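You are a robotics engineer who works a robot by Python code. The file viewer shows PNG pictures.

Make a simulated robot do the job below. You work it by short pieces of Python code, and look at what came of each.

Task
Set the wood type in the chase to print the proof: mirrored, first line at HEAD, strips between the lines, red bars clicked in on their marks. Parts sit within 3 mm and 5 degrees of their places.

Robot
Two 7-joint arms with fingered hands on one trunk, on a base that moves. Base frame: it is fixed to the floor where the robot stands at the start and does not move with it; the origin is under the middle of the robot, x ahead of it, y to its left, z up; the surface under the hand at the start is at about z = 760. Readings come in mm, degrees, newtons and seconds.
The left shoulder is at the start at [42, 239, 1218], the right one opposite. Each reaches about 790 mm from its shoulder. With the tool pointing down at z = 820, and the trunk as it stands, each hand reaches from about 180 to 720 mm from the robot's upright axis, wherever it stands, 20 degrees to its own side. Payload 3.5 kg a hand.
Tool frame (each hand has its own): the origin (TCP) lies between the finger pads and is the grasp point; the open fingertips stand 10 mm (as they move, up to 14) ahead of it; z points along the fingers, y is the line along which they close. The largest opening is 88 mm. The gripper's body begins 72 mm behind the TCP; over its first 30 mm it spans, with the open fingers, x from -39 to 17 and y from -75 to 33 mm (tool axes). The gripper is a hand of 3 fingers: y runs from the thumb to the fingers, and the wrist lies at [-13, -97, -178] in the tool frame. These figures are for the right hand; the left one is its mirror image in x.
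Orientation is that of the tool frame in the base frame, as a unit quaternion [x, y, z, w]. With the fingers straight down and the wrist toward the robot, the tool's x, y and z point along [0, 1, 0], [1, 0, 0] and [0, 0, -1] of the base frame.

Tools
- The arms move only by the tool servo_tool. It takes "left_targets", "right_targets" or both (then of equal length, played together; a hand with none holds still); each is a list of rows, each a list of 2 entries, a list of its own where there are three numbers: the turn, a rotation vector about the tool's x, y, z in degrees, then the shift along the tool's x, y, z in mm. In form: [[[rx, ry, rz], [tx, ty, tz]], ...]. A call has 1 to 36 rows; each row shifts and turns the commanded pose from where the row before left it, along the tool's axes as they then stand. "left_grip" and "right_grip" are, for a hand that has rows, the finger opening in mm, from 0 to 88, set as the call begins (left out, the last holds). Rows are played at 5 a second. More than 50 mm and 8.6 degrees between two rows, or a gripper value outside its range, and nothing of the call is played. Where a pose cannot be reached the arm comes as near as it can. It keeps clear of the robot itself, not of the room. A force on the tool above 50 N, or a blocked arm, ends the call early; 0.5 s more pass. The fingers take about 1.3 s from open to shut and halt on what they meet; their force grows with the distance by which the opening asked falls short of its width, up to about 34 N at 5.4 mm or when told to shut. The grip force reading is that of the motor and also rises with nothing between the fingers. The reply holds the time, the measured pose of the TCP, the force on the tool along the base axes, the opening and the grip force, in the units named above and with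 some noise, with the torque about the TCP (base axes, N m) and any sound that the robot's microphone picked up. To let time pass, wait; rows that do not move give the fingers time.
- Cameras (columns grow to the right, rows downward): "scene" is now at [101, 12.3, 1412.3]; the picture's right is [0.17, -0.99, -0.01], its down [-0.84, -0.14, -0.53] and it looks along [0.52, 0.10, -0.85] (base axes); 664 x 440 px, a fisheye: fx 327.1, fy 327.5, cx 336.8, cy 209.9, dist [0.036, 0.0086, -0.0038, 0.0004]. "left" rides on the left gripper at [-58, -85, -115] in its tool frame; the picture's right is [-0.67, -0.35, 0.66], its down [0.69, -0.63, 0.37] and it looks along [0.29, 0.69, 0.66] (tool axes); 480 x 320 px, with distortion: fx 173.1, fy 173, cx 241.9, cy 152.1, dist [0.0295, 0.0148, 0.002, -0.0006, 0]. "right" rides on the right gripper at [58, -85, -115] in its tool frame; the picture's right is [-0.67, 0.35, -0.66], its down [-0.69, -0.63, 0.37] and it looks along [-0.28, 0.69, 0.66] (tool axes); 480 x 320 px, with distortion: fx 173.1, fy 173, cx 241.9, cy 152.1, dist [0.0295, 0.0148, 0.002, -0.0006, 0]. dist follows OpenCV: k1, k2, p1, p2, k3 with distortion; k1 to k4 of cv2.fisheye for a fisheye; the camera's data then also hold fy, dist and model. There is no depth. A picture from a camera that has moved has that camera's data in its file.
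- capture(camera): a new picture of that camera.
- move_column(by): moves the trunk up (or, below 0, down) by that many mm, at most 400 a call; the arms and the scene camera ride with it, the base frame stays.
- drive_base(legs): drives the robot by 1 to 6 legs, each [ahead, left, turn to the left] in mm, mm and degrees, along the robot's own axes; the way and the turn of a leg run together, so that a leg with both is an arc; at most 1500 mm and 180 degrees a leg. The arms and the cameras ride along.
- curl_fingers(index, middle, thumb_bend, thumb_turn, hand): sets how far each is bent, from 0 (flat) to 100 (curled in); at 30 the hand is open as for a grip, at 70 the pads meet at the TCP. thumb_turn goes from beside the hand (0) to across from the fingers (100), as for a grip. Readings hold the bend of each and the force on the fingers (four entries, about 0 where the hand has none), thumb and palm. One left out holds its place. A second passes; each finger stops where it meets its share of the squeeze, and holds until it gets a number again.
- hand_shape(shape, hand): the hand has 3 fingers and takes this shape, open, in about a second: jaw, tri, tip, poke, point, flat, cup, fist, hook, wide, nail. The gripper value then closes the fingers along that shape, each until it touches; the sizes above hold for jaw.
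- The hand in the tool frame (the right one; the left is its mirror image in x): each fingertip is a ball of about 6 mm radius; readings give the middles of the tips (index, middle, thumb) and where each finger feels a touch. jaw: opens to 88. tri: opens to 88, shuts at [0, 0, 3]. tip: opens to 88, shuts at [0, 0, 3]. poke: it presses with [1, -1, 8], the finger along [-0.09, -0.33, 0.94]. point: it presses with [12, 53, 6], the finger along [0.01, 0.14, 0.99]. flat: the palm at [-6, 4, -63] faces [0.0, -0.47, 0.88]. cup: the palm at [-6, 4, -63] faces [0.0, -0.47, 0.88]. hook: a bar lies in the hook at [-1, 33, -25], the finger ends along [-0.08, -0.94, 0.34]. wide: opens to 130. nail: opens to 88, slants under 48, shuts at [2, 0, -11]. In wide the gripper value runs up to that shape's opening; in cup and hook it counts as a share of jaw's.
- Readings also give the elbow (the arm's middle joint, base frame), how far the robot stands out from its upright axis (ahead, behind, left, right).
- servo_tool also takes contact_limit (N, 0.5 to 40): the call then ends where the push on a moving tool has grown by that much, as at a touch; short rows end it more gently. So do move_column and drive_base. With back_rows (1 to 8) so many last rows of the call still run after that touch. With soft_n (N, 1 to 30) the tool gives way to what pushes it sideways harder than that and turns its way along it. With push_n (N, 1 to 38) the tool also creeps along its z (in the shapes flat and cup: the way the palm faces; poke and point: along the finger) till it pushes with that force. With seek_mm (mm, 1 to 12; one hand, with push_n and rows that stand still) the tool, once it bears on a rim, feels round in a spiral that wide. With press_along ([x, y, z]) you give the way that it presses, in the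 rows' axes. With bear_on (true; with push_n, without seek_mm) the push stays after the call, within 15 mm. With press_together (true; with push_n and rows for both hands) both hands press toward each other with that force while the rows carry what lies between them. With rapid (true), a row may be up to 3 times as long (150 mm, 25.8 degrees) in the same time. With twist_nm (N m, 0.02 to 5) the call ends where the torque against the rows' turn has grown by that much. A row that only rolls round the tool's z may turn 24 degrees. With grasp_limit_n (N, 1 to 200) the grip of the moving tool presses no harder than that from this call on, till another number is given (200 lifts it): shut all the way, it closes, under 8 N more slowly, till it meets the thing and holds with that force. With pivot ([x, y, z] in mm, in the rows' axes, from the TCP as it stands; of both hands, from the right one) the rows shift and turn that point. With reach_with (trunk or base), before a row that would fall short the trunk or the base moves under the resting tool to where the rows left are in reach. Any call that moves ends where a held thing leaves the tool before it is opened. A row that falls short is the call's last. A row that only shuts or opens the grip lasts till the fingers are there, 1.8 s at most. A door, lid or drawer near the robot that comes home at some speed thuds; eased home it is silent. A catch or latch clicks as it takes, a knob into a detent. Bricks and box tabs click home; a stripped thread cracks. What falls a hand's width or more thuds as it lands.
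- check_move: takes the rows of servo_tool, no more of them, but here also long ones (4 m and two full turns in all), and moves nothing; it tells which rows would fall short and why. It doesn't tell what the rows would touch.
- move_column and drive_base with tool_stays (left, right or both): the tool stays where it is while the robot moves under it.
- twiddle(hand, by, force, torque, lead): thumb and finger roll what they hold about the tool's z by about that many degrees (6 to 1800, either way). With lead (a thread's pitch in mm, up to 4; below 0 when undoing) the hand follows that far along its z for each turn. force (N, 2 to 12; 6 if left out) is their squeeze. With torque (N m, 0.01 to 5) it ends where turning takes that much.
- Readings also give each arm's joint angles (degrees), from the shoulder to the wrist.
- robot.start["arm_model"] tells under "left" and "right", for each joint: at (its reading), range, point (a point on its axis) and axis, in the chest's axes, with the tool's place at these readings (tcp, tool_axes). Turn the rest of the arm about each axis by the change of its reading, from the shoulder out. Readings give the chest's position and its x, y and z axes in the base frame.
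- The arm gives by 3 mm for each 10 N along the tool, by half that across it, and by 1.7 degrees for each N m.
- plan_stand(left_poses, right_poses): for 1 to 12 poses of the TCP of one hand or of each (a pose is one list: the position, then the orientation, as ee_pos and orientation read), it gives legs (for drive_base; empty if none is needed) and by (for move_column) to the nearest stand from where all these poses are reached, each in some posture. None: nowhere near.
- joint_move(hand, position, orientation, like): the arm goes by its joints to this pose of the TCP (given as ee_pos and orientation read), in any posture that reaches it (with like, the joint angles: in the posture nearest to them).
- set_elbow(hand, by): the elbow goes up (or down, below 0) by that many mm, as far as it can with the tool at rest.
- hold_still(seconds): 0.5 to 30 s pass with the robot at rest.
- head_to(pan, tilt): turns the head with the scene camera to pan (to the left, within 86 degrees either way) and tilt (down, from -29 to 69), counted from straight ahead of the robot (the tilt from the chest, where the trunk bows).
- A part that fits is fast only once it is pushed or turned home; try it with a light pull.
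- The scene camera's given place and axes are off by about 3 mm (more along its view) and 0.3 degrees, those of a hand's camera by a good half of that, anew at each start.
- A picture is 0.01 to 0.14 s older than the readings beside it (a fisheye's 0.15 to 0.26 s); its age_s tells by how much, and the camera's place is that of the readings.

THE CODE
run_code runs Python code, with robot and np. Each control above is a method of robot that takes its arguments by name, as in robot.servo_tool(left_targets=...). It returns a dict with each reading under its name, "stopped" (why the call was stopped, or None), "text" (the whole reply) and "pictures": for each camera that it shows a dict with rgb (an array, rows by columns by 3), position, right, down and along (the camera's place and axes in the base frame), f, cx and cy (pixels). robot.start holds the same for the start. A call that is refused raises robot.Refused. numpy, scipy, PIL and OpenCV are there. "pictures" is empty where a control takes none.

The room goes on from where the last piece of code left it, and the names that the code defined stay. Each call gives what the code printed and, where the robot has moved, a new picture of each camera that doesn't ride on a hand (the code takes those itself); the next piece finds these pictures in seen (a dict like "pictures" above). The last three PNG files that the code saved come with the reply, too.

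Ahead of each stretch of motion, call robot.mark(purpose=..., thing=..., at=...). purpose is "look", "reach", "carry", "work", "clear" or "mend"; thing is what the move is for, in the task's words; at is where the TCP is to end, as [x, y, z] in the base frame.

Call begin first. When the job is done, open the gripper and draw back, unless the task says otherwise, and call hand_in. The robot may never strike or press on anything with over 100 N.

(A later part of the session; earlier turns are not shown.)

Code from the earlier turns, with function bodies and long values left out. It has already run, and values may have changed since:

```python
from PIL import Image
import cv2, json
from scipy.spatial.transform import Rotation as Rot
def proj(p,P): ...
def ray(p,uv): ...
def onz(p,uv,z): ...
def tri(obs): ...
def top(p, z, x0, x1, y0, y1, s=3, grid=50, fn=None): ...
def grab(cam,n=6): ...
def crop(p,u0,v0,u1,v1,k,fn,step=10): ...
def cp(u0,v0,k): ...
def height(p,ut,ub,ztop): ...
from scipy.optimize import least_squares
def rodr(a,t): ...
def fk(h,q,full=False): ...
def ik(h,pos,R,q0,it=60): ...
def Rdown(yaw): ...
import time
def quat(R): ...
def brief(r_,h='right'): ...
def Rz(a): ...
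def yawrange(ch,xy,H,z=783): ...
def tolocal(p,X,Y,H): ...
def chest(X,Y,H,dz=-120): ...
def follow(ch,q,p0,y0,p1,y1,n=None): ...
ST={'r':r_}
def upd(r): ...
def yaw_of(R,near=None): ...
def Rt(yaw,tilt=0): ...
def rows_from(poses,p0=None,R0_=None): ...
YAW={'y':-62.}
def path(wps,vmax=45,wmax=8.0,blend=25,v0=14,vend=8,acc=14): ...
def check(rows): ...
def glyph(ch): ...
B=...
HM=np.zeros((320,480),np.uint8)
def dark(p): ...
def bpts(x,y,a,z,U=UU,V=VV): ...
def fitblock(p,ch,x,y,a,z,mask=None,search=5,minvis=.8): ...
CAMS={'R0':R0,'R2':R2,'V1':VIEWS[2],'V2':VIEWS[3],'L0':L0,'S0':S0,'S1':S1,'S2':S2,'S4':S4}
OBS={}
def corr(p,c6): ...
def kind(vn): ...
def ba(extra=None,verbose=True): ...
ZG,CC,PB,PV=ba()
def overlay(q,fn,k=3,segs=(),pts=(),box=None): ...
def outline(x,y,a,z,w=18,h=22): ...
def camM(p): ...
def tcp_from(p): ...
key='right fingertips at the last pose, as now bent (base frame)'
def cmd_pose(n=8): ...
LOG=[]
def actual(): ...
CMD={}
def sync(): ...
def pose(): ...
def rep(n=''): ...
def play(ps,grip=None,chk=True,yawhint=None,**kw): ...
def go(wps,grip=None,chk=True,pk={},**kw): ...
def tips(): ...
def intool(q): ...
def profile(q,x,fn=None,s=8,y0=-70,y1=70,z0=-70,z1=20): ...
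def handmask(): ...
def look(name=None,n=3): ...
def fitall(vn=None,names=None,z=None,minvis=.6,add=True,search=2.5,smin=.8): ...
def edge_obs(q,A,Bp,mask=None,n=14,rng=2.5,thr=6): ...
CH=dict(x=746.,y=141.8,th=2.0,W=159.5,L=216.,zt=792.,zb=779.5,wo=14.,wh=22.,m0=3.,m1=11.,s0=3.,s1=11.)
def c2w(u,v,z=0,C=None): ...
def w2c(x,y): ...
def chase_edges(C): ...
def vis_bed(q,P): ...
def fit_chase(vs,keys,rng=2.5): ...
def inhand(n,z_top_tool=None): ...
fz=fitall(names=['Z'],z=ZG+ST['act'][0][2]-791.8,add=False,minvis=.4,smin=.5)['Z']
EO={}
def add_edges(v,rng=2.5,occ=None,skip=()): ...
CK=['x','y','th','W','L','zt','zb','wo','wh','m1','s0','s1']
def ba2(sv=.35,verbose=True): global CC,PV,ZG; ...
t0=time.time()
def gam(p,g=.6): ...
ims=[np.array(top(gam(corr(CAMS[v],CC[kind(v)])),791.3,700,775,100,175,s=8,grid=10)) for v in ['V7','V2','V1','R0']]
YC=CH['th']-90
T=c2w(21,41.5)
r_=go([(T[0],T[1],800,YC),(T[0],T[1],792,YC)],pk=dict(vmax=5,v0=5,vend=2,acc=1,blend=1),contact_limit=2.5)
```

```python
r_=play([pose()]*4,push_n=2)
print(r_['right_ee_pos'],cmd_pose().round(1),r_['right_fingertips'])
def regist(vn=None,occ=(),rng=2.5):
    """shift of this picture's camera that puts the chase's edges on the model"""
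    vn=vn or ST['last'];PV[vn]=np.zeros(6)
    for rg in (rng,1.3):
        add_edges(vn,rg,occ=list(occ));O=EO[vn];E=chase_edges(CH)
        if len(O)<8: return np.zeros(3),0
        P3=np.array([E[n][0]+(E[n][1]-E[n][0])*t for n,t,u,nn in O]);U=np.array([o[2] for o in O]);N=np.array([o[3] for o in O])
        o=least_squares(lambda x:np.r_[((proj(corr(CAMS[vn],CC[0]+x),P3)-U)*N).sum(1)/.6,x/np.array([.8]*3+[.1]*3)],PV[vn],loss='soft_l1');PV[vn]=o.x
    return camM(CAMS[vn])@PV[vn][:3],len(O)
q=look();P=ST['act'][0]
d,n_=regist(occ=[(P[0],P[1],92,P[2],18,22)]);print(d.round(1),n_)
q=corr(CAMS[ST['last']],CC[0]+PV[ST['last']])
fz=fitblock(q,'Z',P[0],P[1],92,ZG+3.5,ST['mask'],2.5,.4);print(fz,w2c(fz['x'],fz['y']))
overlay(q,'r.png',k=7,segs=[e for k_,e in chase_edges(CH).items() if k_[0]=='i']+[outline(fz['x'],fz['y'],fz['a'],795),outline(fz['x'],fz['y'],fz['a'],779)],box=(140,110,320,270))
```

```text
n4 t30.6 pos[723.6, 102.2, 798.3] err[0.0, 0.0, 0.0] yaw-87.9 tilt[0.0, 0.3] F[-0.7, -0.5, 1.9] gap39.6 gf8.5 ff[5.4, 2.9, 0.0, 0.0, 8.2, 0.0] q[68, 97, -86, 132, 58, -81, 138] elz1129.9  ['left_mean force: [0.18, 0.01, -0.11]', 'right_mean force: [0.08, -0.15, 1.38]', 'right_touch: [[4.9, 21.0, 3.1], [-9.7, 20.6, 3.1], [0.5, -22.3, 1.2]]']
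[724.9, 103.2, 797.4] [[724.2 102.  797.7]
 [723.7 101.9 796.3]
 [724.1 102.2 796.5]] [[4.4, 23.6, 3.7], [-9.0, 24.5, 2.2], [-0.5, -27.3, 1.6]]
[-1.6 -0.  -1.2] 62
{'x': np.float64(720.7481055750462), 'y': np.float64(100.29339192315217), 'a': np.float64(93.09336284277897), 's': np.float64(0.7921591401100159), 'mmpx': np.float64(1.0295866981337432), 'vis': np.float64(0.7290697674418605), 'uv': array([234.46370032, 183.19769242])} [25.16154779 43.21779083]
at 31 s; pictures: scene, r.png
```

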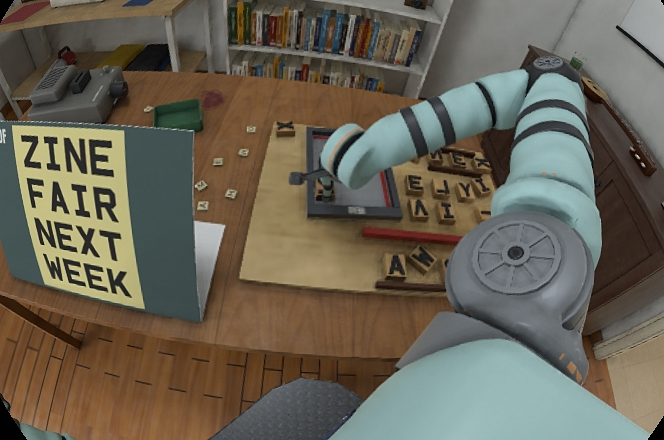

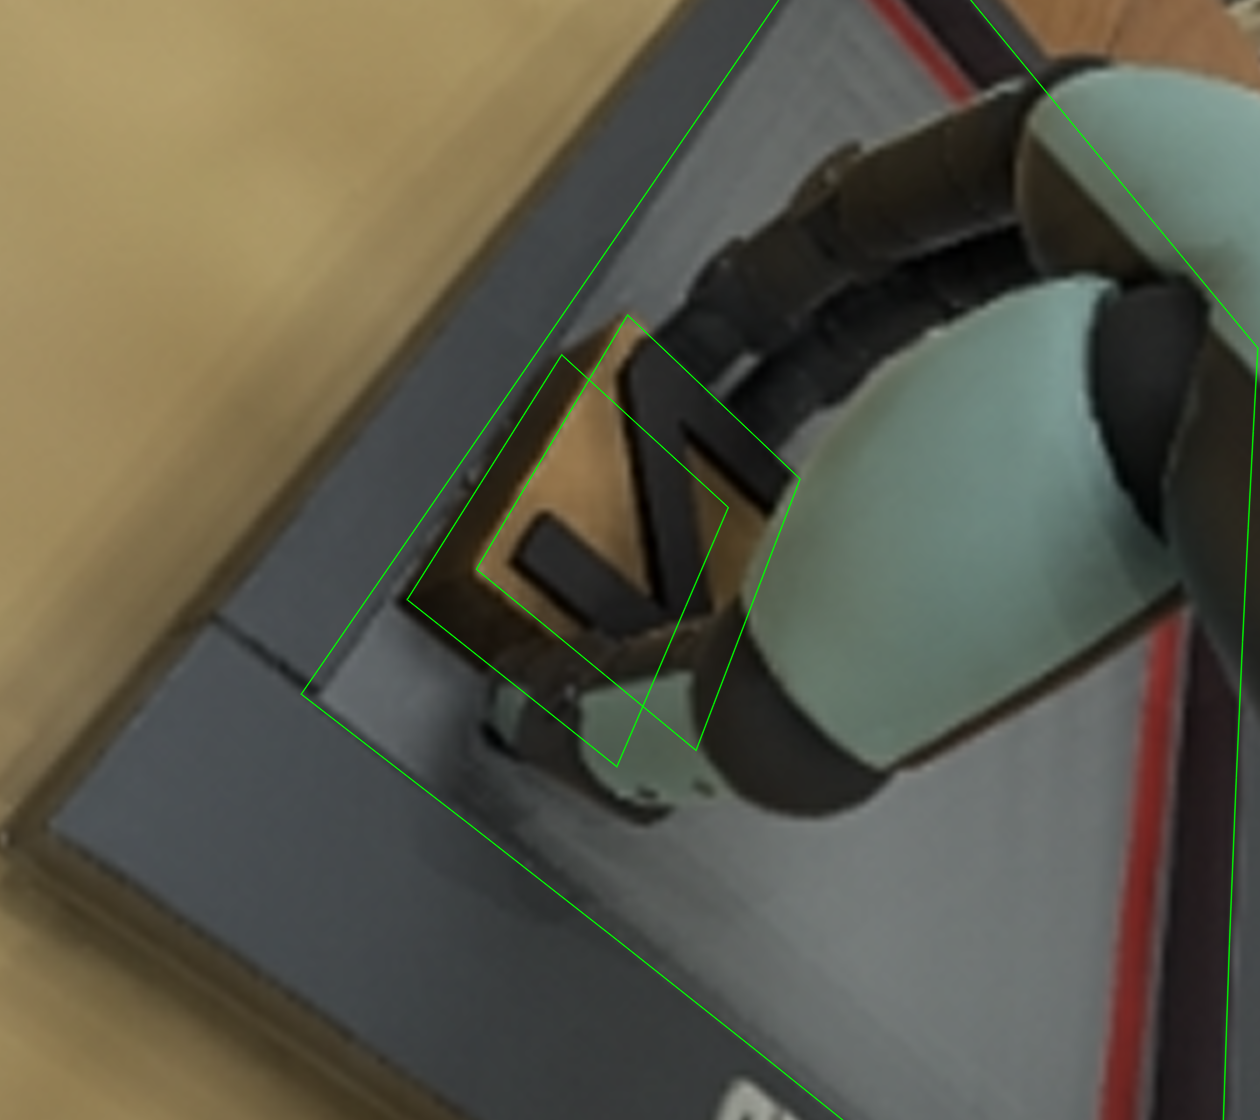

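```python
EX=np.array([np.cos(np.radians(CH['th'])),np.sin(np.radians(CH['th'])),0]);EY=np.array([-EX[1],EX[0],0])
def slide(d,step=1.5,lim=2.5,**kw):
    P,R=pose();d=np.array(d,float);n=int(np.ceil(np.linalg.norm(d)/step))
    return play([(P+d*(i+1)/n,R) for i in range(n)],contact_limit=lim,**kw)
r_=slide(EX*7.5+[0,0,.6])
print(r_['right_ee_pos'],cmd_pose().mean(0).round(1),r_['right_fingertips'])
q=look()
fz=fitblock(q,'Z',*ST['act'][0][:2],92,ZG+5,ST['mask'],2.5,.4);print(fz,w2c(fz['x'],fz['y']))
top(gam(q),791.7,690,775,60,175,s=10,grid=10,fn='a.png')
```

```text
n6 t32.3 pos[729.9, 103.6, 798.4] err[0.0, 0.0, 0.0] yaw-87.7 tilt[0.0, 0.4] F[-0.3, 0.6, 1.8] gap38.4 gf8.1 ff[4.8, 2.5, 0.0, 0.0, 7.8, 0.0] q[68, 96, -86, 132, 58, -82, 138] elz1133.8 STOP:stopped in row 6 (right hand): the force on the tool changed by as muc ['right_touch: [[4.7, 20.8, 3.8], [-8.9, 21.3, 2.6], [1.2, -23.2, 2.9]]']
[728.9, 103.3, 797.6] [728.2 102.6 797. ] [[5.2, 25.2, 4.3], [-9.0, 24.5, 2.2], [1.0, -26.6, 2.6]]
{'x': np.float64(728.4680732589793), 'y': np.float64(102.39564065076665), 'a': np.float64(92.39935522739961), 's': np.float64(0.7937502861022949), 'mmpx': np.float64(1.03355521148754), 'vis': np.float64(0.6926910299003323), 'uv': array([234.32558252, 183.46252571])} [17.37411971 41.38113225]
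at 32 s; pictures: scene, a.png
```

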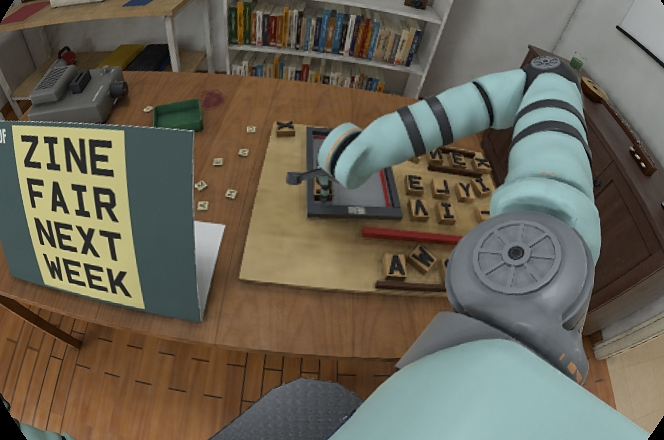

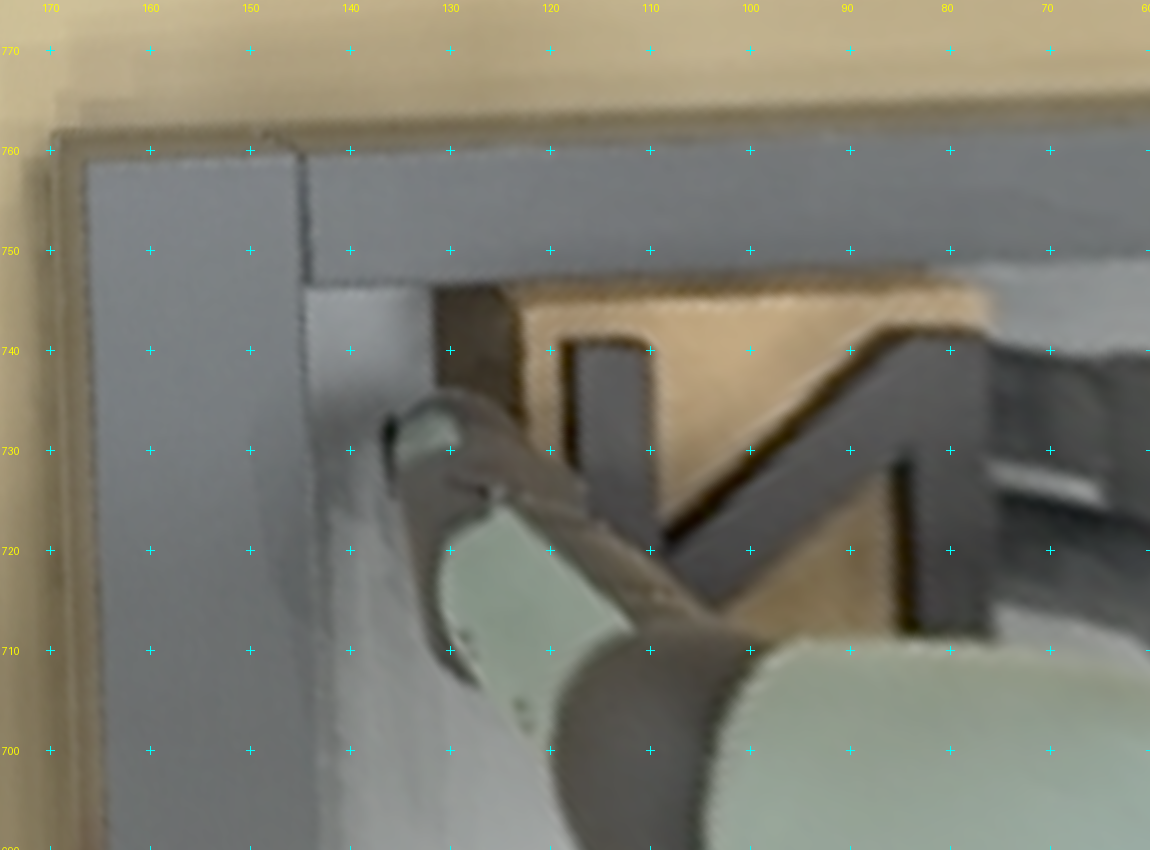

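```python
CH['x']=745.0
ZB=775.0
BARS={'S1':dict(x=563,y=303,a=-3,l=144,w=8,h=14),'S2':dict(x=403,y=2.5,a=-2.5,l=144,w=8,h=14),'S3':dict(x=400,y=-66,a=-3,l=144,w=8,h=14),'LB':dict(x=545,y=201,a=-3,l=215,w=14,h=14),'SB':dict(x=316,y=158,a=87,l=144,w=14,h=14)}
def box_edges(b,zb=None):
    zb=ZB if zb is None else zb
    e=np.array([np.cos(np.radians(b['a'])),np.sin(np.radians(b['a'])),0]);n=np.array([-e[1],e[0],0]);c=np.array([b['x'],b['y'],zb])
    K=[c+i*e*b['l']/2+j*n*b['w']/2 for i,j in [(-1,-1),(1,-1),(1,1),(-1,1)]];up=np.array([0,0,b['h']])
    return [(K[i]+up,K[(i+1)%4]+up) for i in range(4)],[(K[i],K[(i+1)%4],[-n,e,n,-e][i]) for i in range(4)]
def cv_(v): return corr(CAMS[v],CC[kind(v)]+PV.get(v,0))
def barview(n,vs,fn,z=789,s=5):
    b=BARS[n];ims=[]
    for v in vs:
        q=gam(cv_(v));U,V=np.meshgrid(np.arange(-b['l']/2-15,b['l']/2+15,1/s),np.arange(22,-22,-1/s))
        P=bpts(b['x'],b['y'],b['a']+90,z,U,V);uv=np.nan_to_num(proj(q,P),nan=-10).astype(np.float32)
        im=cv2.remap(q['rgb'],uv[...,0],uv[...,1],cv2.INTER_CUBIC)
        cv2.rectangle(im,(15*s,int((22-b['w']/2)*s)),(int((15+b['l'])*s),int((22+b['w']/2)*s)),(0,255,0),1);cv2.putText(im,n+' '+v,(2,14),0,.5,(255,255,0));ims.append(im)
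    if fn: Image.fromarray(np.vstack(ims)).save(fn)
    return np.vstack(ims)
Image.fromarray(np.vstack([barview('S1',['V1','L0'],None),barview('S2',['R0','S1'],None),barview('S3',['R0','S1'],None)])).save('a.png')
barview('LB',['V1','L0','R0','S1'],'l.png');barview('SB',['S0','S1','S2','L0'],'r.png')
for v in ['S0','S1','S2']:
    f=fitblock(cv_(v),'K',322,-27,0,ZG,None,7.5);f2=fitblock(cv_(v),'K',322,-27,88,ZG,None,7.5);print(v,f and (f['x'],f['y'],f['a'],f['s']),f2 and (f2['x'],f2['y'],f2['a'],f2['s']))
```

```text
S0 (np.float64(319.79405801476025), np.float64(-22.912462521321018), np.float64(0.08011992309573819), np.float64(0.8263266086578369)) (np.float64(312.1563934537281), np.float64(-29.76907501722284), np.float64(85.9261195458246), np.float64(0.5446722507476807))
S1 (np.float64(319.89941934172936), np.float64(-23.146937741144427), np.float64(0.21682848577286068), np.float64(0.830754816532135)) (np.float64(311.47928791821107), np.float64(-29.57252702271051), np.float64(85.17188820333116), np.float64(0.5400006175041199))
S2 (np.float64(320.4439685313577), np.float64(-22.17649126957962), np.float64(1.9091696575263577), np.float64(0.890036940574646)) (np.float64(308.53293246835136), np.float64(-27.77292443073128), np.float64(82.76053355543905), np.float64(0.6895414590835571))
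at 32 s; pictures: a.png, l.png, r.png
```

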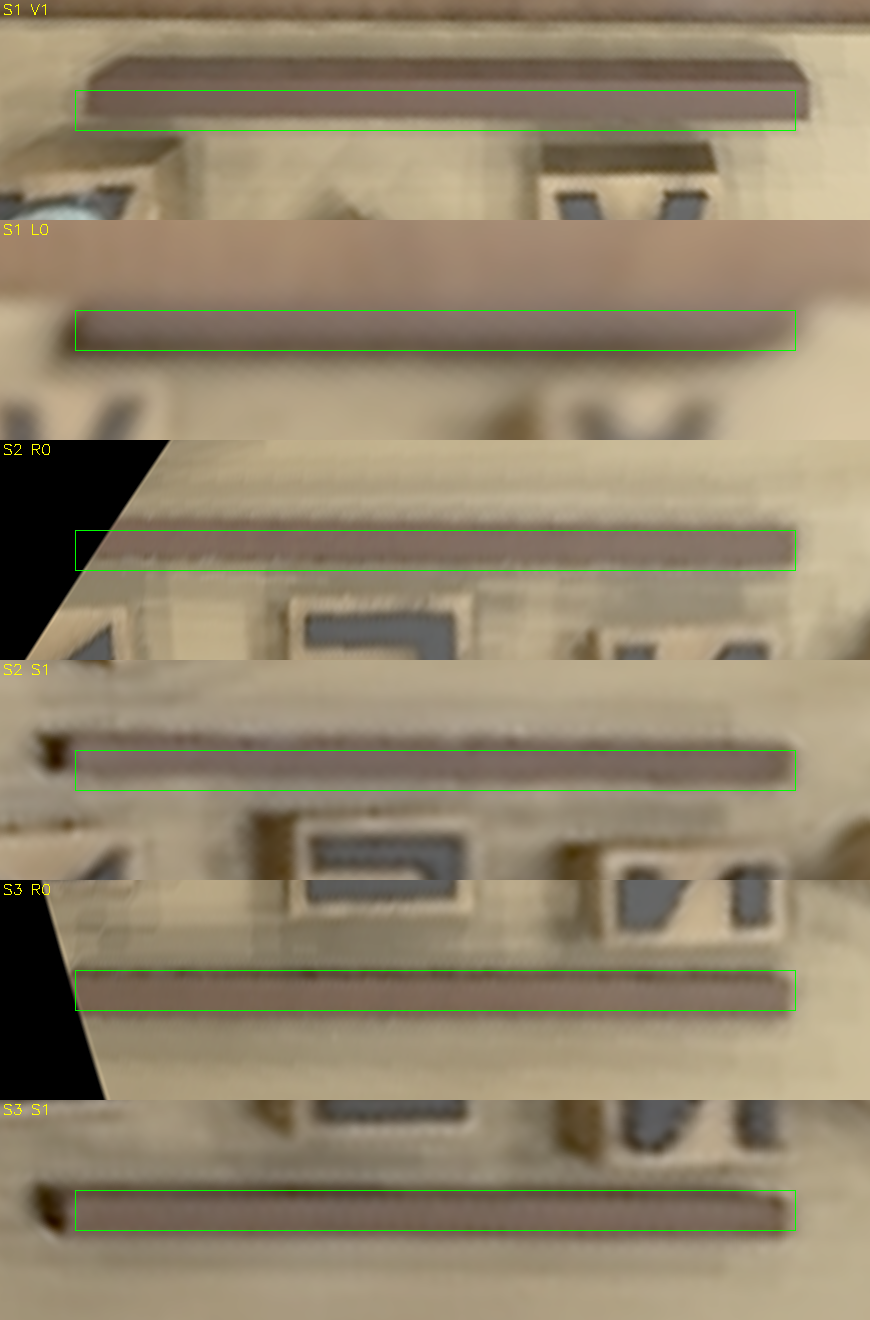

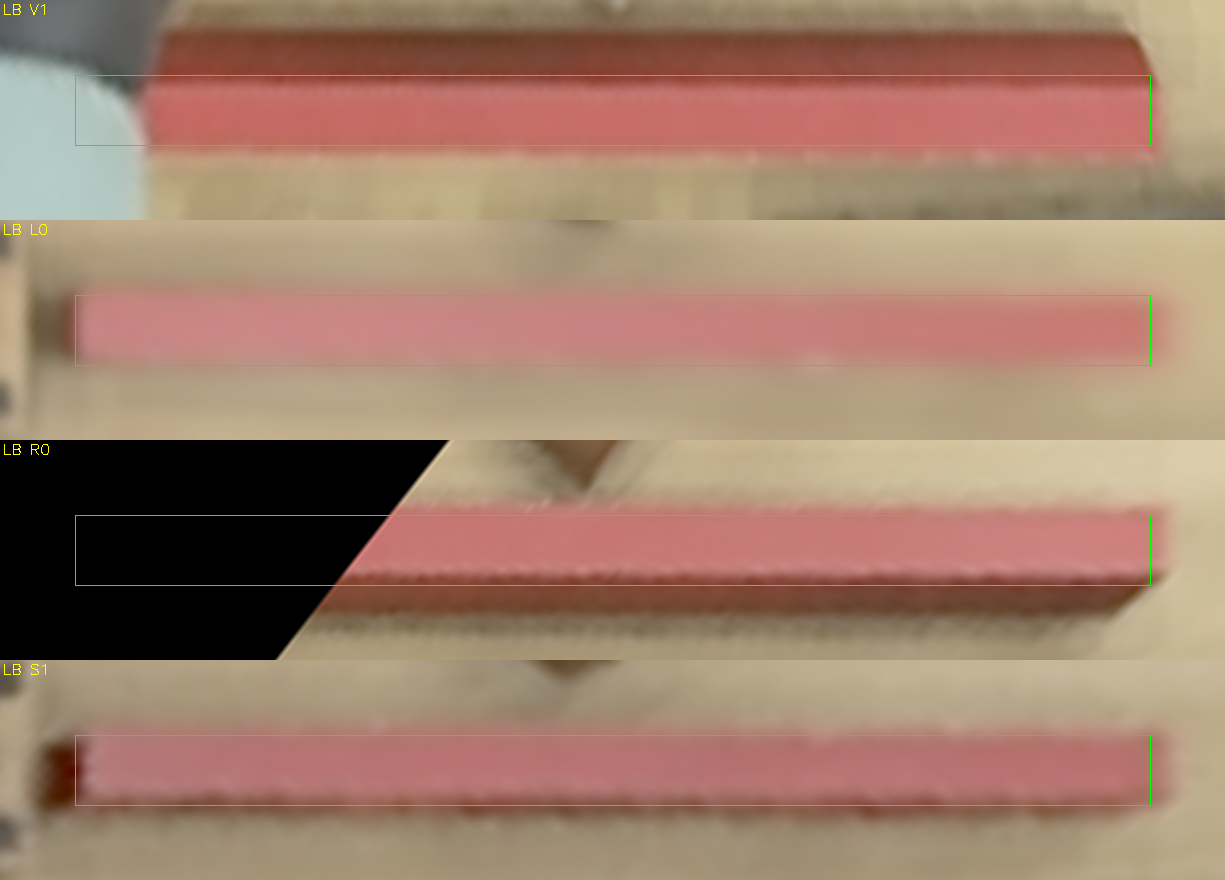

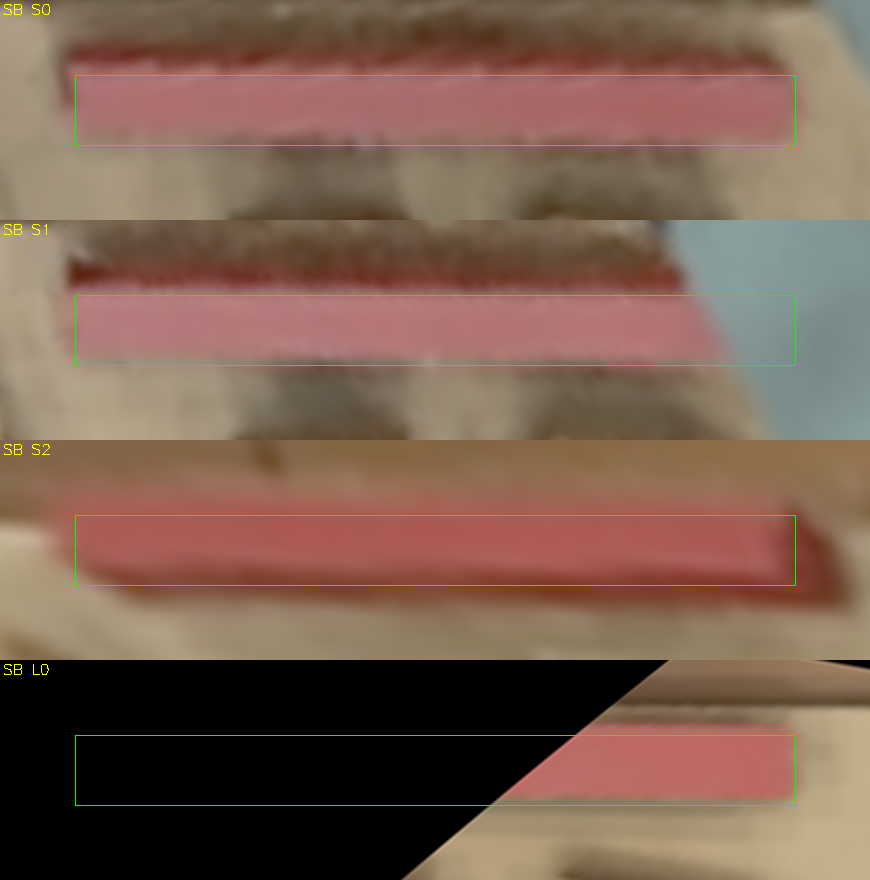

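```python
B['K']=[320.0,-22.9,0.5]
BARS['S1'].update(x=565,y=305.2);BARS['S2'].update(x=402.7,y=3.9,a=-3);BARS['S3'].update(x=399.5,y=-66.3);BARS['LB'].update(x=546.8,y=201,h=16);BARS['SB'].update(x=314.7,y=157.5,h=16)
ZB=775.5
def rect(x,y,a,l,w):
    e=np.array([np.cos(np.radians(a)),np.sin(np.radians(a))]);n=np.array([-e[1],e[0]]);c=np.array([x,y])
    return np.array([c+i*e*l/2+j*n*w/2 for i,j in [(-1,-1),(1,-1),(1,1),(-1,1)]],np.float32)
GONE={'Z'}
def obstacles(excl):
    O={n:rect(v[0],v[1],v[2],44,36) for n,v in B.items() if n not in GONE and n not in excl}
    O.update({n:rect(b['x'],b['y'],b['a'],b['l'],b['w']) for n,b in BARS.items() if n not in GONE and n not in excl})
    c=c2w(79.5,104);O['chase']=rect(c[0],c[1],CH['th'],187,252);return O
def clearance(x,y,yaw,g,excl=(),h=5):
    R=Rdown(yaw)[:2,:2];c=np.array([x,y]);out={}
    sl=.73+(50-g)*.008;st=.3+(50-g)*.006
    cs={'f':[((fx,g/2+5.8+d),6.3) for fx in (5.3,-9.2) for d in (2,2+sl*h)],'t':[((0.3,-g/2-6-d),7) for d in (.5,.5+st*h)]}
    for k,L_ in cs.items():
        out[k]=min((round(-cv2.pointPolygonTest(P,tuple((c+R@np.array(p_)).tolist()),True)-r0,1),n) for n,P in obstacles(excl).items() for p_,r0 in L_)
    return out
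ex=[]
for n,yaw,g,off in [('I1',None,46,0),('N1',None,46,0),('E1',None,46,0),('S1',87,14,-14),('F',None,46,0),('A',None,46,0),('I2',None,46,0),('R',None,46,0),('S3',-93,14,21),('N2',None,46,0),('E2',None,46,0),('X',None,46,0),('T',None,46,0),('S2',-93,14,20),('W',None,46,0),('E4',None,46,0),('E3',None,46,0),('K',None,46,0),('SB',-3,20,0),('LB',87,20,0)]:
    ex.append(n)
    if n in B: x,y,a=B[n];yaw=a-180
    else: b=BARS[n];x,y=b['x']+off*np.cos(np.radians(b['a'])),b['y']+off*np.sin(np.radians(b['a']))
    print(n,round(yaw),clearance(x,y,yaw,g,ex),'| flipped',clearance(x,y,yaw+180,g,ex))
```

```text
I1 -91 {'f': (4.8, 'L'), 't': (21.6, 'LB')} | flipped {'f': (18.6, 'LB'), 't': (7.9, 'L')}
N1 -104 {'f': (1.9, 'T'), 't': (14.9, 'E4')} | flipped {'f': (6.2, 'E4'), 't': (6.1, 'T')}
E1 -94 {'f': (29.8, 'L'), 't': (8.2, 'V')} | flipped {'f': (5.1, 'V'), 't': (37.6, 'L')}
S1 87 {'f': (31.4, 'A'), 't': (6.5, 'W')} | flipped {'f': (1.6, 'W'), 't': (34.8, 'W')}
F -335 {'f': (-0.5, 'R'), 't': (20.6, 'E4')} | flipped {'f': (14.7, 'E4'), 't': (5.8, 'R')}
A -272 {'f': (45.8, 'W'), 't': (20.5, 'W')} | flipped {'f': (13.6, 'W'), 't': (47.9, 'W')}
I2 -72 {'f': (-0.3, 'S2'), 't': (14.8, 'SB')} | flipped {'f': (8.9, 'SB'), 't': (5.5, 'S2')}
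R -271 {'f': (41.9, 'W'), 't': (22.9, 'W')} | flipped {'f': (19.0, 'W'), 't': (46.7, 'W')}
S3 -93 {'f': (19.1, 'N2'), 't': (4.7, 'N2')} | flipped {'f': (-3.5, 'N2'), 't': (19.3, 'N2')}
N2 -93 {'f': (28.3, 'E2'), 't': (-3.7, 'S2')} | flipped {'f': (-6.5, 'S2'), 't': (30.8, 'E2')}
E2 -27 {'f': (30.4, 'chase'), 't': (14.0, 'S2')} | flipped {'f': (6.6, 'S2'), 't': (35.5, 'chase')}
X -169 {'f': (7.9, 'chase'), 't': (72.0, 'chase')} | flipped {'f': (73.1, 'chase'), 't': (12.0, 'chase')}
T 1 {'f': (24.0, 'Y'), 't': (3.5, 'SB')} | flipped {'f': (0.1, 'SB'), 't': (32.1, 'Y')}
S2 -93 {'f': (-2.7, 'E3'), 't': (20.3, 'E3')} | flipped {'f': (19.9, 'E3'), 't': (5.6, 'E3')}
W -225 {'f': (52.7, 'LB'), 't': (14.2, 'LB')} | flipped {'f': (6.0, 'LB'), 't': (55.3, 'LB')}
E4 -273 {'f': (27.0, 'LB'), 't': (30.3, 'LB')} | flipped {'f': (27.3, 'LB'), 't': (31.8, 'LB')}
E3 -92 {'f': (36.0, 'K'), 't': (42.6, 'Y')} | flipped {'f': (38.5, 'K'), 't': (43.2, 'K')}
K -180 {'f': (94.7, 'SB'), 't': (75.1, 'Y')} | flipped {'f': (69.3, 'Y'), 't': (102.6, 'SB')}
SB -3 {'f': (62.7, 'Y'), 't': (98.8, 'Y')} | flipped {'f': (93.1, 'P'), 't': (70.9, 'Y')}
LB 87 {'f': (53.4, 'chase'), 't': (18.4, 'V')} | flipped {'f': (15.3, 'V'), 't': (53.7, 'V')}
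at 32 s; pictures: none, as the robot has not moved
```

```python
def tipq(rows): return np.array(robot.check_move(right_targets=rows)[key])
def sync():
    F0=tipq([[[0,0,0],[0,0,0]]]).mean(0)
    ex=tipq([[[0,0,0],[1500,0,0]]]).mean(0)-F0;ey=tipq([[[0,0,0],[0,1500,0]]]).mean(0)-F0
    ex/=np.linalg.norm(ex);ey/=np.linalg.norm(ey);R=Rot.from_matrix(np.stack([ex,ey,np.cross(ex,ey)],1)).as_matrix()
    n=4;out=[]
    for i in range(n):
        d=np.ones(3)*(i-(n-1)/2)/n;out.append(tipq([[[0,0,0],(R.T@d).tolist()]]).mean(0)-d)
    CMD['p']=np.mean(out,0)-R@np.array(ST['r']['right_fingertips']).mean(0);CMD['R']=R
t0=time.time();sync();print(CMD['p'],yaw_of(CMD['R']),np.degrees(Rot.from_matrix(Rdown(yaw_of(CMD['R'])).T@CMD['R']).as_rotvec()),time.time()-t0)
ZP=790.0   # hand height for taking type from the board
DZ=5.7     # bed above the board
ZT=824.
def grasp_xy(n,yaw,ox=0,oy=0):
    x,y,a=B[n];return np.array([x,y])+Rdown(yaw)[:2,:2]@np.array([ox,oy])
def reach(xy,yaw,z,grip,release=True,via=(),zt=ZT,**kw):
    P,R=pose();y0=yaw_of(R,YAW['y'])
    ps,Q=path([(P[0],P[1],zt,y0)]+list(via)+[(xy[0],xy[1],max(zt,z),yaw)]+([(xy[0],xy[1],z,yaw)] if z<zt else []),blend=16,v0=10,vend=6,acc=12)
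    if release: ps=[(P,R)]+ps
    return play(ps,grip,True,yaw,**kw)
robot.mark(purpose='reach',thing='wood type I',at=[B['I1'][0],B['I1'][1],ZP])
B['Z']=[*c2w(18,41.3)[:2],92.3]
reach(B['I1'][:2],B['I1'][2]-180,ZP,46)
q=look();fitall(minvis=.5)
overlay(q,'r.png',k=3,segs=[outline(*B[n],ZG-1) for n in B if n not in GONE],pts=tips())
```

```text
[728.21286264 102.65000471 796.94344676] -87.83523235977455 [-7.63384886e-02  2.29156033e-01 -1.52659159e-04] 2.273374319076538
n12 t35.7 pos[468.0, 139.1, 791.2] err[0.4, 0.8, 1.2] yaw-91.4 tilt[-0.1, -0.0] F[0.0, -0.2, 0.3] gap46.8 gf0.1 ff[0.0, 0.0, 0.1, 0.1, 0.1, 0.0] q[65, 133, -121, 132, 4, -35, 139] elz1225.5  
V10 E4(+1.9,+0.1,-0.1|0.87,0.7) T(+1.5,+0.6,-0.1|0.87,1.4) I1(+0.3,+0.4,+0.5|0.90,1.0) E1(+0.2,+0.1,+0.1|0.84,1.4) E2(+0.5,+0.1,+1.2|0.89,2.3) N2(+0.6,+0.9,+0.8|0.89,2.5) V(+0.4,+0.2,+0.7|0.93,0.9)
at 36 s; pictures: scene, r.png
```

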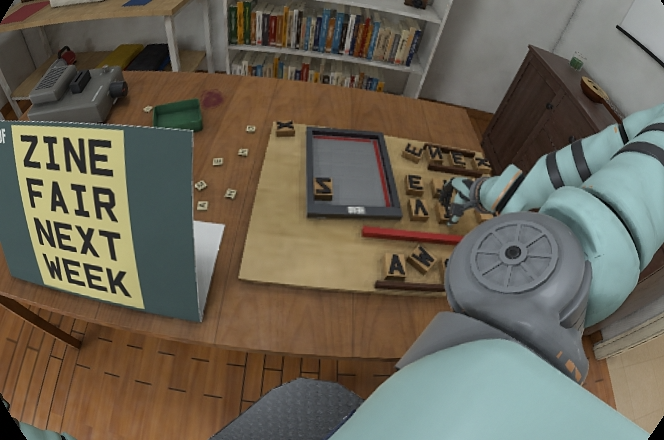

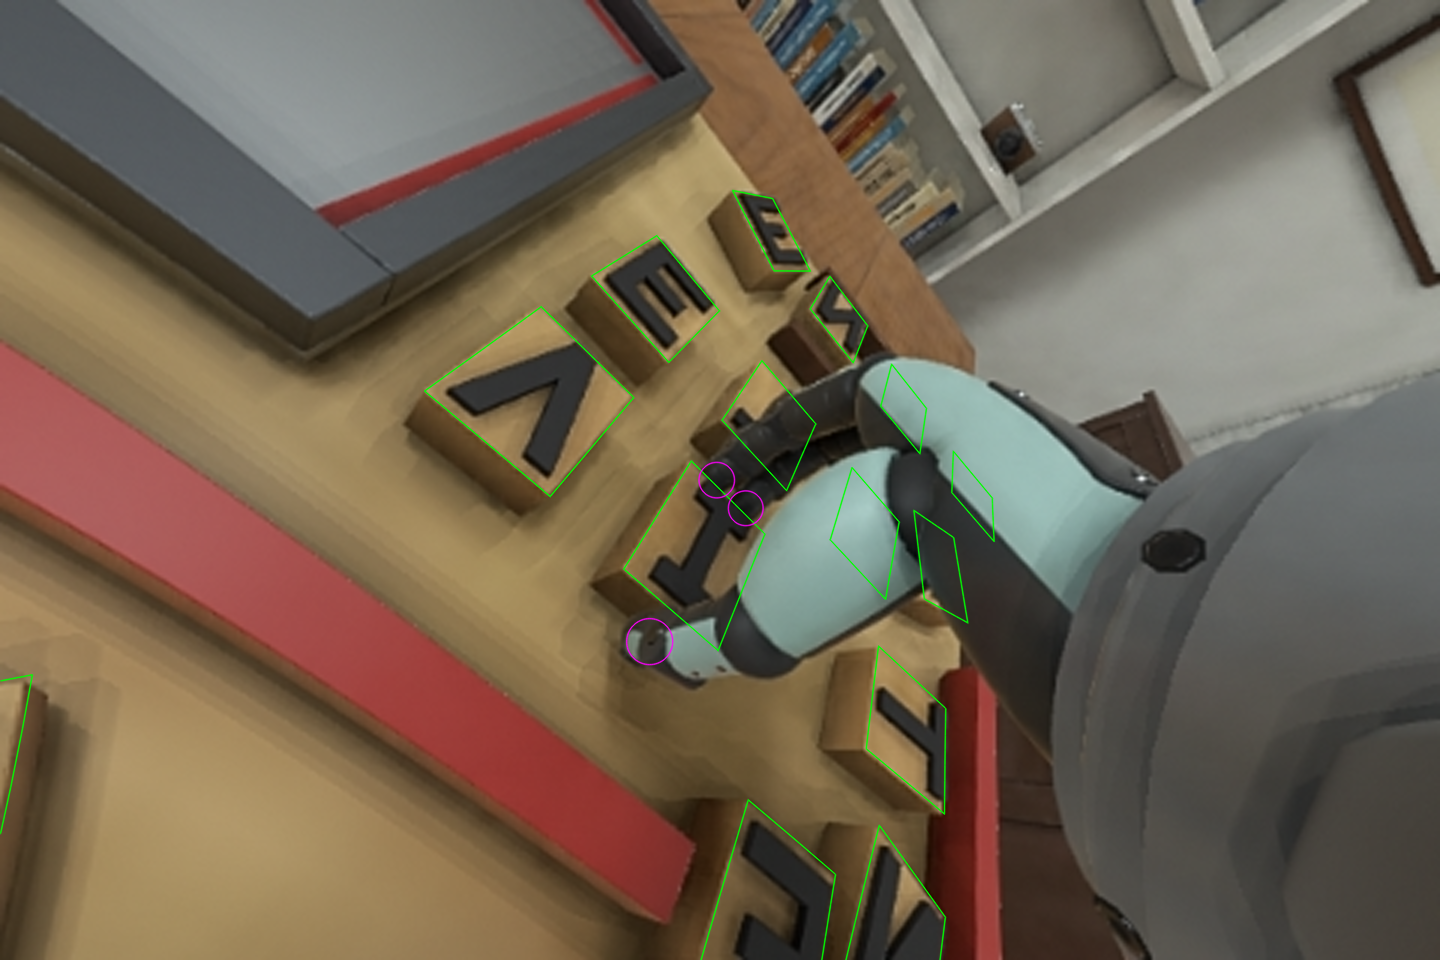

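```python
HELD={}
def grasp(n,lim=8):
    r=play([pose()],grip=0,grasp_limit_n=lim,chk=False)
    assert r['right_grasp_force']>4 and r['right_finger_gap']>28,'no grip'
    q=look();P,R=ST['act'];x,y,a=B[n]
    f=fitblock(q,n[0],x,y,a,ZG,ST['mask'],2.5,.35)
    d=R.T@(np.array([f['x'],f['y'],P[2]])-P);da=(f['a']-yaw_of(R))%360
    HELD.update(n=n,d=d[:2],da=da,z=CMD['p'][2]);GONE.add(n)
    print('held',n,d[:2].round(1),round(da,1),round(f['s'],2))
def place_pose(u,v,yaw_nom):
    da=HELD['da'];dev=(da+45)%90-45
    yaw=yaw_nom-np.clip(dev,-4,4)*.8
    T=c2w(u,v)[:2]-Rdown(yaw)[:2,:2]@HELD['d'];return T,yaw
def carry(u,v,yaw_nom=None,dz=.2,via=(),zt=826,**kw):
    T,yaw=place_pose(u,v,YC if yaw_nom is None else yaw_nom);z=HELD['z']+DZ+dz
    robot.mark(purpose='carry',thing='wood type '+HELD['n'][0],at=[T[0],T[1],z])
    P,R=pose();y0=yaw_of(R,YAW['y'])
    ps,Q=path([(P[0],P[1],zt,y0)]+list(via)+[(T[0],T[1],zt,yaw),(T[0],T[1],z,yaw)],blend=12,v0=10,vend=3,acc=9)
    return play(ps,None,True,yaw,**kw)
def where(n,u,v):
    q=look();x,y,_=c2w(u,v);f=fitblock(q,n[0],x,y,CH['th']+90,ZG+DZ,ST['mask'],2.5,.35)
    B[n]=[f['x'],f['y'],f['a']];P=CMD['p']
    out=f"{n}: uv{w2c(f['x'],f['y']).round(1)} a{f['a']-90-CH['th']:.1f} s{f['s']:.2f} | cmd uv {w2c(*(P[:2]+CMD['R'][:2,:2]@HELD['d'])).round(1)}"
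    for m in SET:
        g=fitblock(q,m[0],*B[m],ZG+DZ,ST['mask'],2.5,.7)
        if g and g['s']>.8: out+=f" {m}{w2c(g['x'],g['y']).round(1)}a{g['a']-90-CH['th']:.1f}"
    print(out);SET.append(n);return q
SET=['Z']
def chaseview(q,fn='a.png',s=5):
    U,V=np.meshgrid(np.arange(-20,180,1/s)[::-1],np.arange(-25,235,1/s))
    P=c2w(0,0,ZG+DZ-1)-U[...,None]*EX-V[...,None]*EY;uv=np.nan_to_num(proj(q,P),nan=-10).astype(np.float32)
    im=cv2.remap(gam(q,.75)['rgb'],uv[...,0],uv[...,1],cv2.INTER_CUBIC)
    if fn: Image.fromarray(im).save(fn)
    return im
grasp('I1')
carry(54+3,41.3)
slide(EX*6)
q=where('I1',54,41.3);chaseview(q)
```

```text
n1 t36.6 pos[468.1, 139.2, 791.1] err[0.5, 0.9, 1.1] yaw-91.4 tilt[-0.1, -0.0] F[0.7, 0.2, 0.1] gap39.8 gf7.9 ff[3.2, 2.2, 0.0, 0.1, 5.6, 0.0] q[65, 133, -121, 132, 4, -35, 139] elz1225.5  ['left_mean force: [0.21, 0.25, 0.19]', 'right_mean force: [0.22, 0.05, -0.28]', 'right_touch: [[4.5, 21.2, 2.8], [-10.0, 21.5, 2.8], [0.1, -22.7, 2.1]]']
held I1 [-0.6 -0. ] 179.9 0.89
n11 t39.0 pos[690.6, 100.8, 797.3] err[0.6, -0.3, 1.4] yaw-88.1 tilt[-0.0, 0.2] F[0.3, -1.6, 2.8] gap38.4 gf7.9 ff[4.5, 3.5, 0.0, 0.0, 7.2, 0.0] q[60, 103, -82, 134, 53, -75, 135] elz1146.8  ['right_touch: [[4.9, 21.0, 2.7], [-9.6, 21.1, 2.8], [-0.9, -23.9, 3.7]]']
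n5 t40.3 pos[691.9, 102.2, 797.0] err[-0.9, 1.9, 0.3] yaw-88.0 tilt[0.1, 0.1] F[-1.7, -0.4, 0.9] gap39.0 gf7.6 ff[4.1, 3.2, 0.1, 0.0, 7.5, 0.0] q[60, 102, -81, 134, 54, -76, 135] elz1146.8 STOP:stopped in row 4 (right hand): the force on the tool changed by as muc ['right_touch: [[5.1, 21.6, 2.8], [-9.9, 20.4, 3.0], [-0.8, -22.9, 2.0]]']
I1: uv[55.3 40.9] a1.3 s0.82 | cmd uv [54.3 42.2] Z[19.4 39.4]a0.2
at 40 s; pictures: scene, a.png
```

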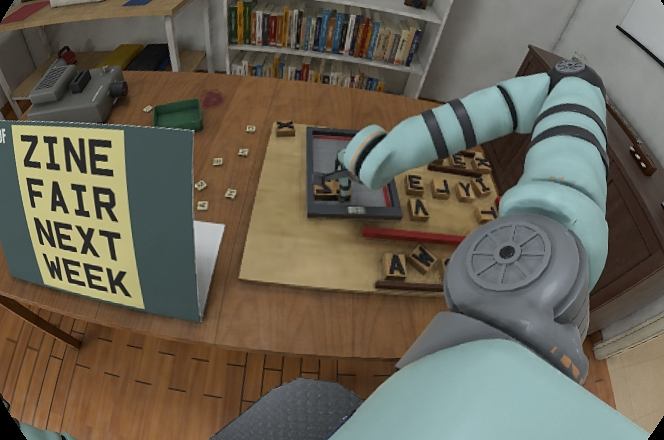

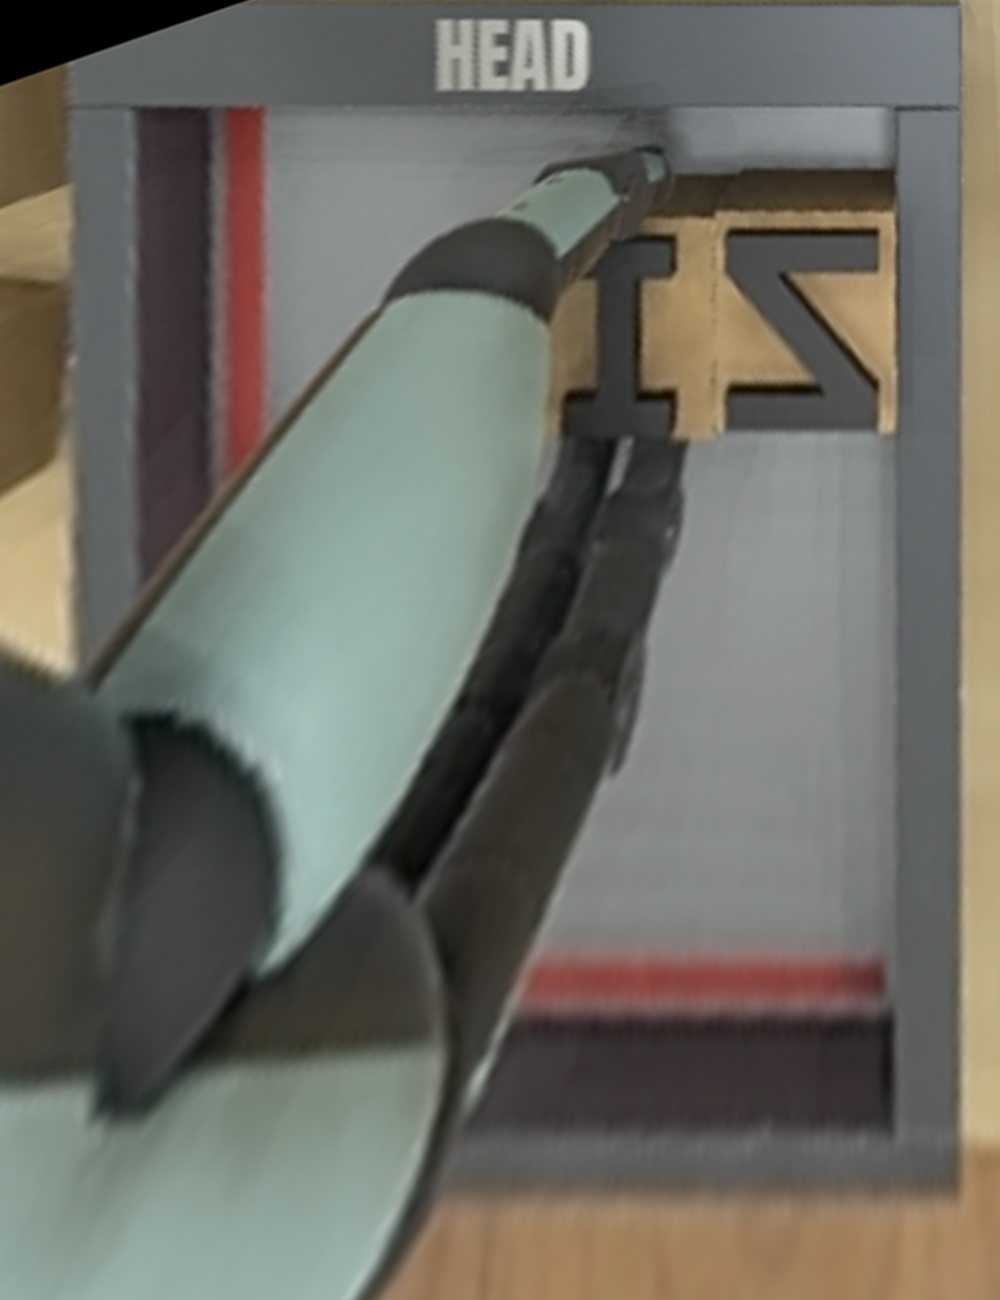

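```python
def fetch(n,yaw,z=ZP,g=46,ox=0,oy=0,via=(),**kw):
    xy=grasp_xy(n,yaw,ox,oy);robot.mark(purpose='reach',thing='wood type '+n[0],at=[xy[0],xy[1],z])
    return reach(xy,yaw,z,g,via=via,**kw)
r_=fetch('N1',B['N1'][2]-180,z=790.5,g=45,ox=0.5,oy=-.7)
q=look();fitall(minvis=.5)
overlay(q,'r.png',k=3,segs=[outline(*B[n],ZG-1) for n in B if n not in GONE],pts=tips())
```

```text
n14 t44.0 pos[362.3, 197.0, 789.8] err[-0.0, -0.1, -0.7] yaw-104.1 tilt[0.0, -0.3] F[-0.1, 0.3, 0.4] gap44.8 gf0.1 ff[0.0, 0.0, 0.1, 0.0, 0.1, 0.1] q[68, 144, -137, 127, -17, -29, 156] elz1235.2  
V13 F(-0.3,-0.8,-1.2|0.95,0.3) E4(-0.1,-0.4,-0.3|0.94,0.7) N1(+0.5,+0.3,-0.8|0.95,1.0) T(+1.1,+0.0,+0.8|0.89,1.4) I2(+0.6,+1.2,-0.4|0.86,2.1) N2(+0.3,+2.6,+3.0|0.90,2.1) L(-0.1,+0.8,-0.7|0.88,1.3) Y(+0.3,+1.4,+0.4|0.91,1.6)
at 44 s; pictures: scene, r.png
```

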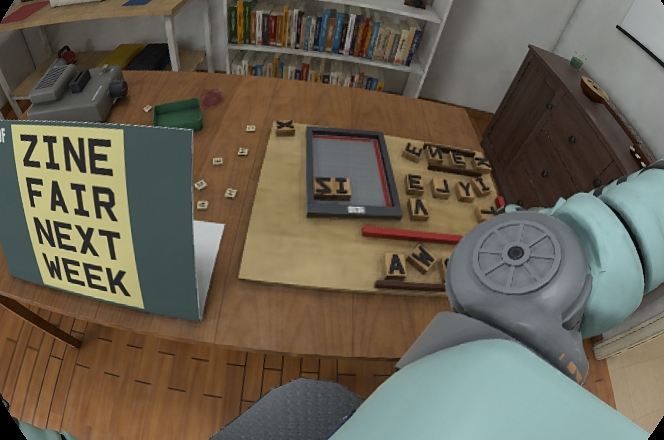

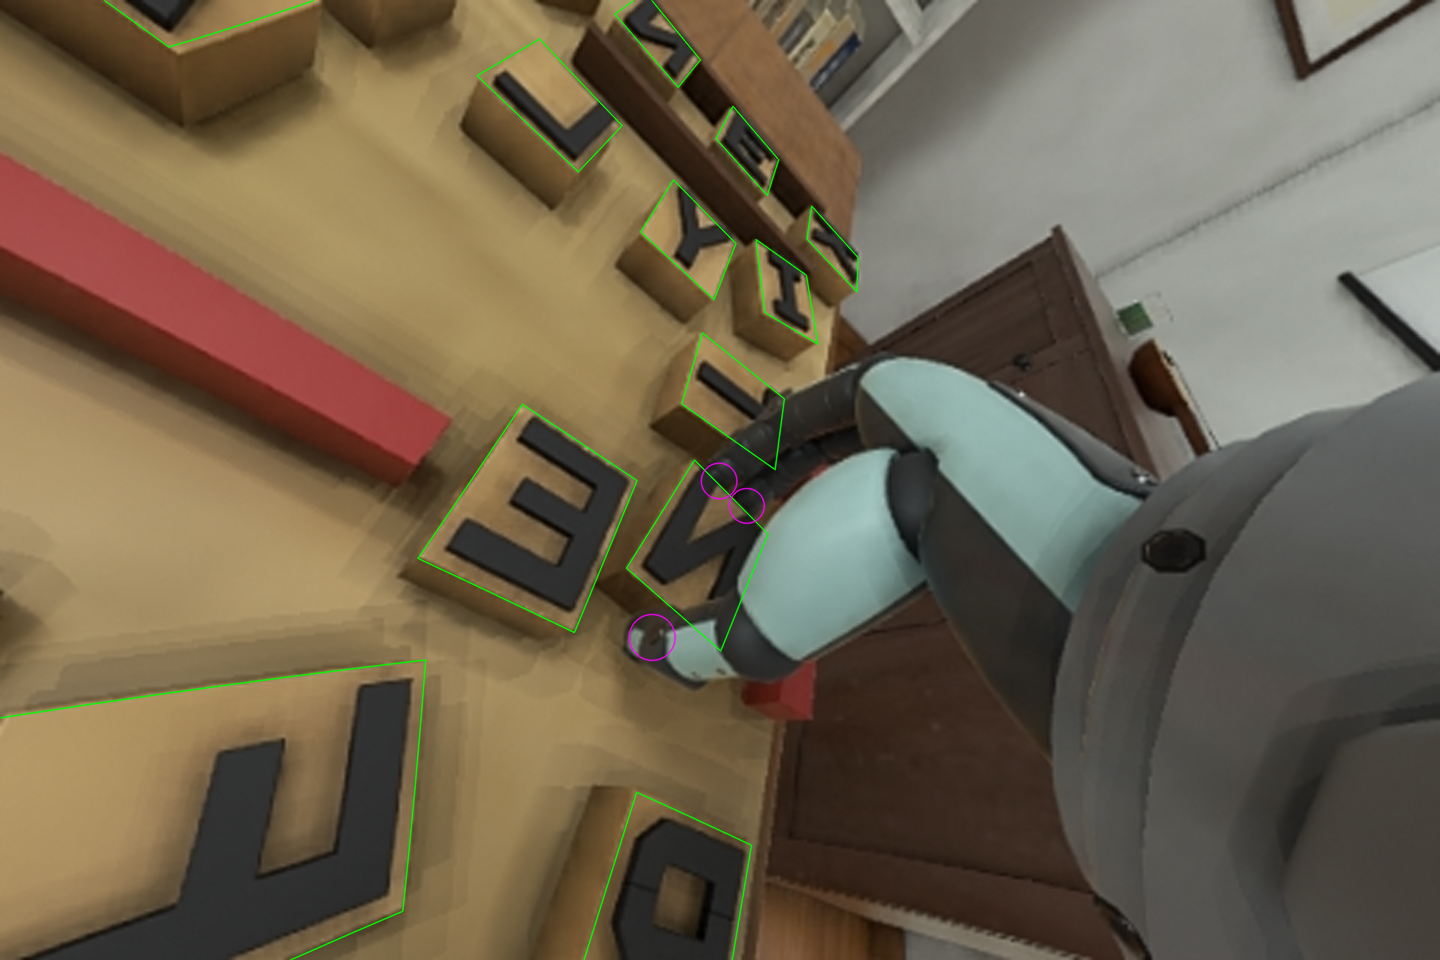

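```python
grasp('N1')
carry(90+3,41.3,dz=.8)
slide(EX*6)
q=where('N1',90,41.3);chaseview(q)
print(clearance(*B['E2'][:2],B['E2'][2]-180,46,['E2']))
```

```text
n1 t45.1 pos[362.4, 196.9, 789.9] err[0.0, -0.2, -0.6] yaw-104.1 tilt[0.1, -0.3] F[0.7, 0.5, 0.8] gap39.4 gf7.8 ff[5.0, 2.9, 0.0, 0.1, 7.8, 0.1] q[68, 144, -137, 127, -17, -29, 155] elz1235.2  ['left_mean force: [-0.04, -0.12, 0.16]', 'right_mean force: [-0.24, 0.15, -0.09]', 'right_touch: [[4.7, 21.9, 3.1], [-9.6, 21.6, 3.1], [0.4, -22.4, 2.0]]']
held N1 [-0.1  0. ] 179.1 0.95
n13 t48.1 pos[653.9, 100.1, 797.1] err[0.4, 0.2, 0.1] yaw-87.3 tilt[0.1, 0.2] F[-0.9, -0.1, 2.3] gap39.0 gf8.0 ff[5.1, 3.2, 0.0, 0.0, 7.8, 0.0] q[44, 109, -70, 134, 48, -67, 132] elz1166.1  ['right_touch: [[4.7, 21.2, 3.0], [-9.1, 22.0, 2.6], [0.1, -22.3, 2.1]]']
n5 t49.5 pos[656.4, 100.5, 797.7] err[0.8, 0.5, 1.1] yaw-87.4 tilt[0.2, 0.1] F[-2.0, 0.9, -0.5] gap39.0 gf8.0 ff[5.0, 2.9, 0.0, 0.0, 7.9, 0.0] q[44, 109, -70, 134, 49, -67, 132] elz1166.4 STOP:stopped in row 4 (right hand): the force on the tool changed by as muc ['right_touch: [[5.4, 21.5, 2.8], [-8.6, 22.1, 2.3], [0.0, -21.9, 2.2]]']
N1: uv[91.4 42.4] a0.2 s0.92 | cmd uv [90.9 41.3] Z[18.4 41.1]a0.5 I1[55.  42.2]a0.5
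{'f': (30.4, 'chase'), 't': (3.4, 'N2')}
at 49 s; pictures: scene, a.png
```

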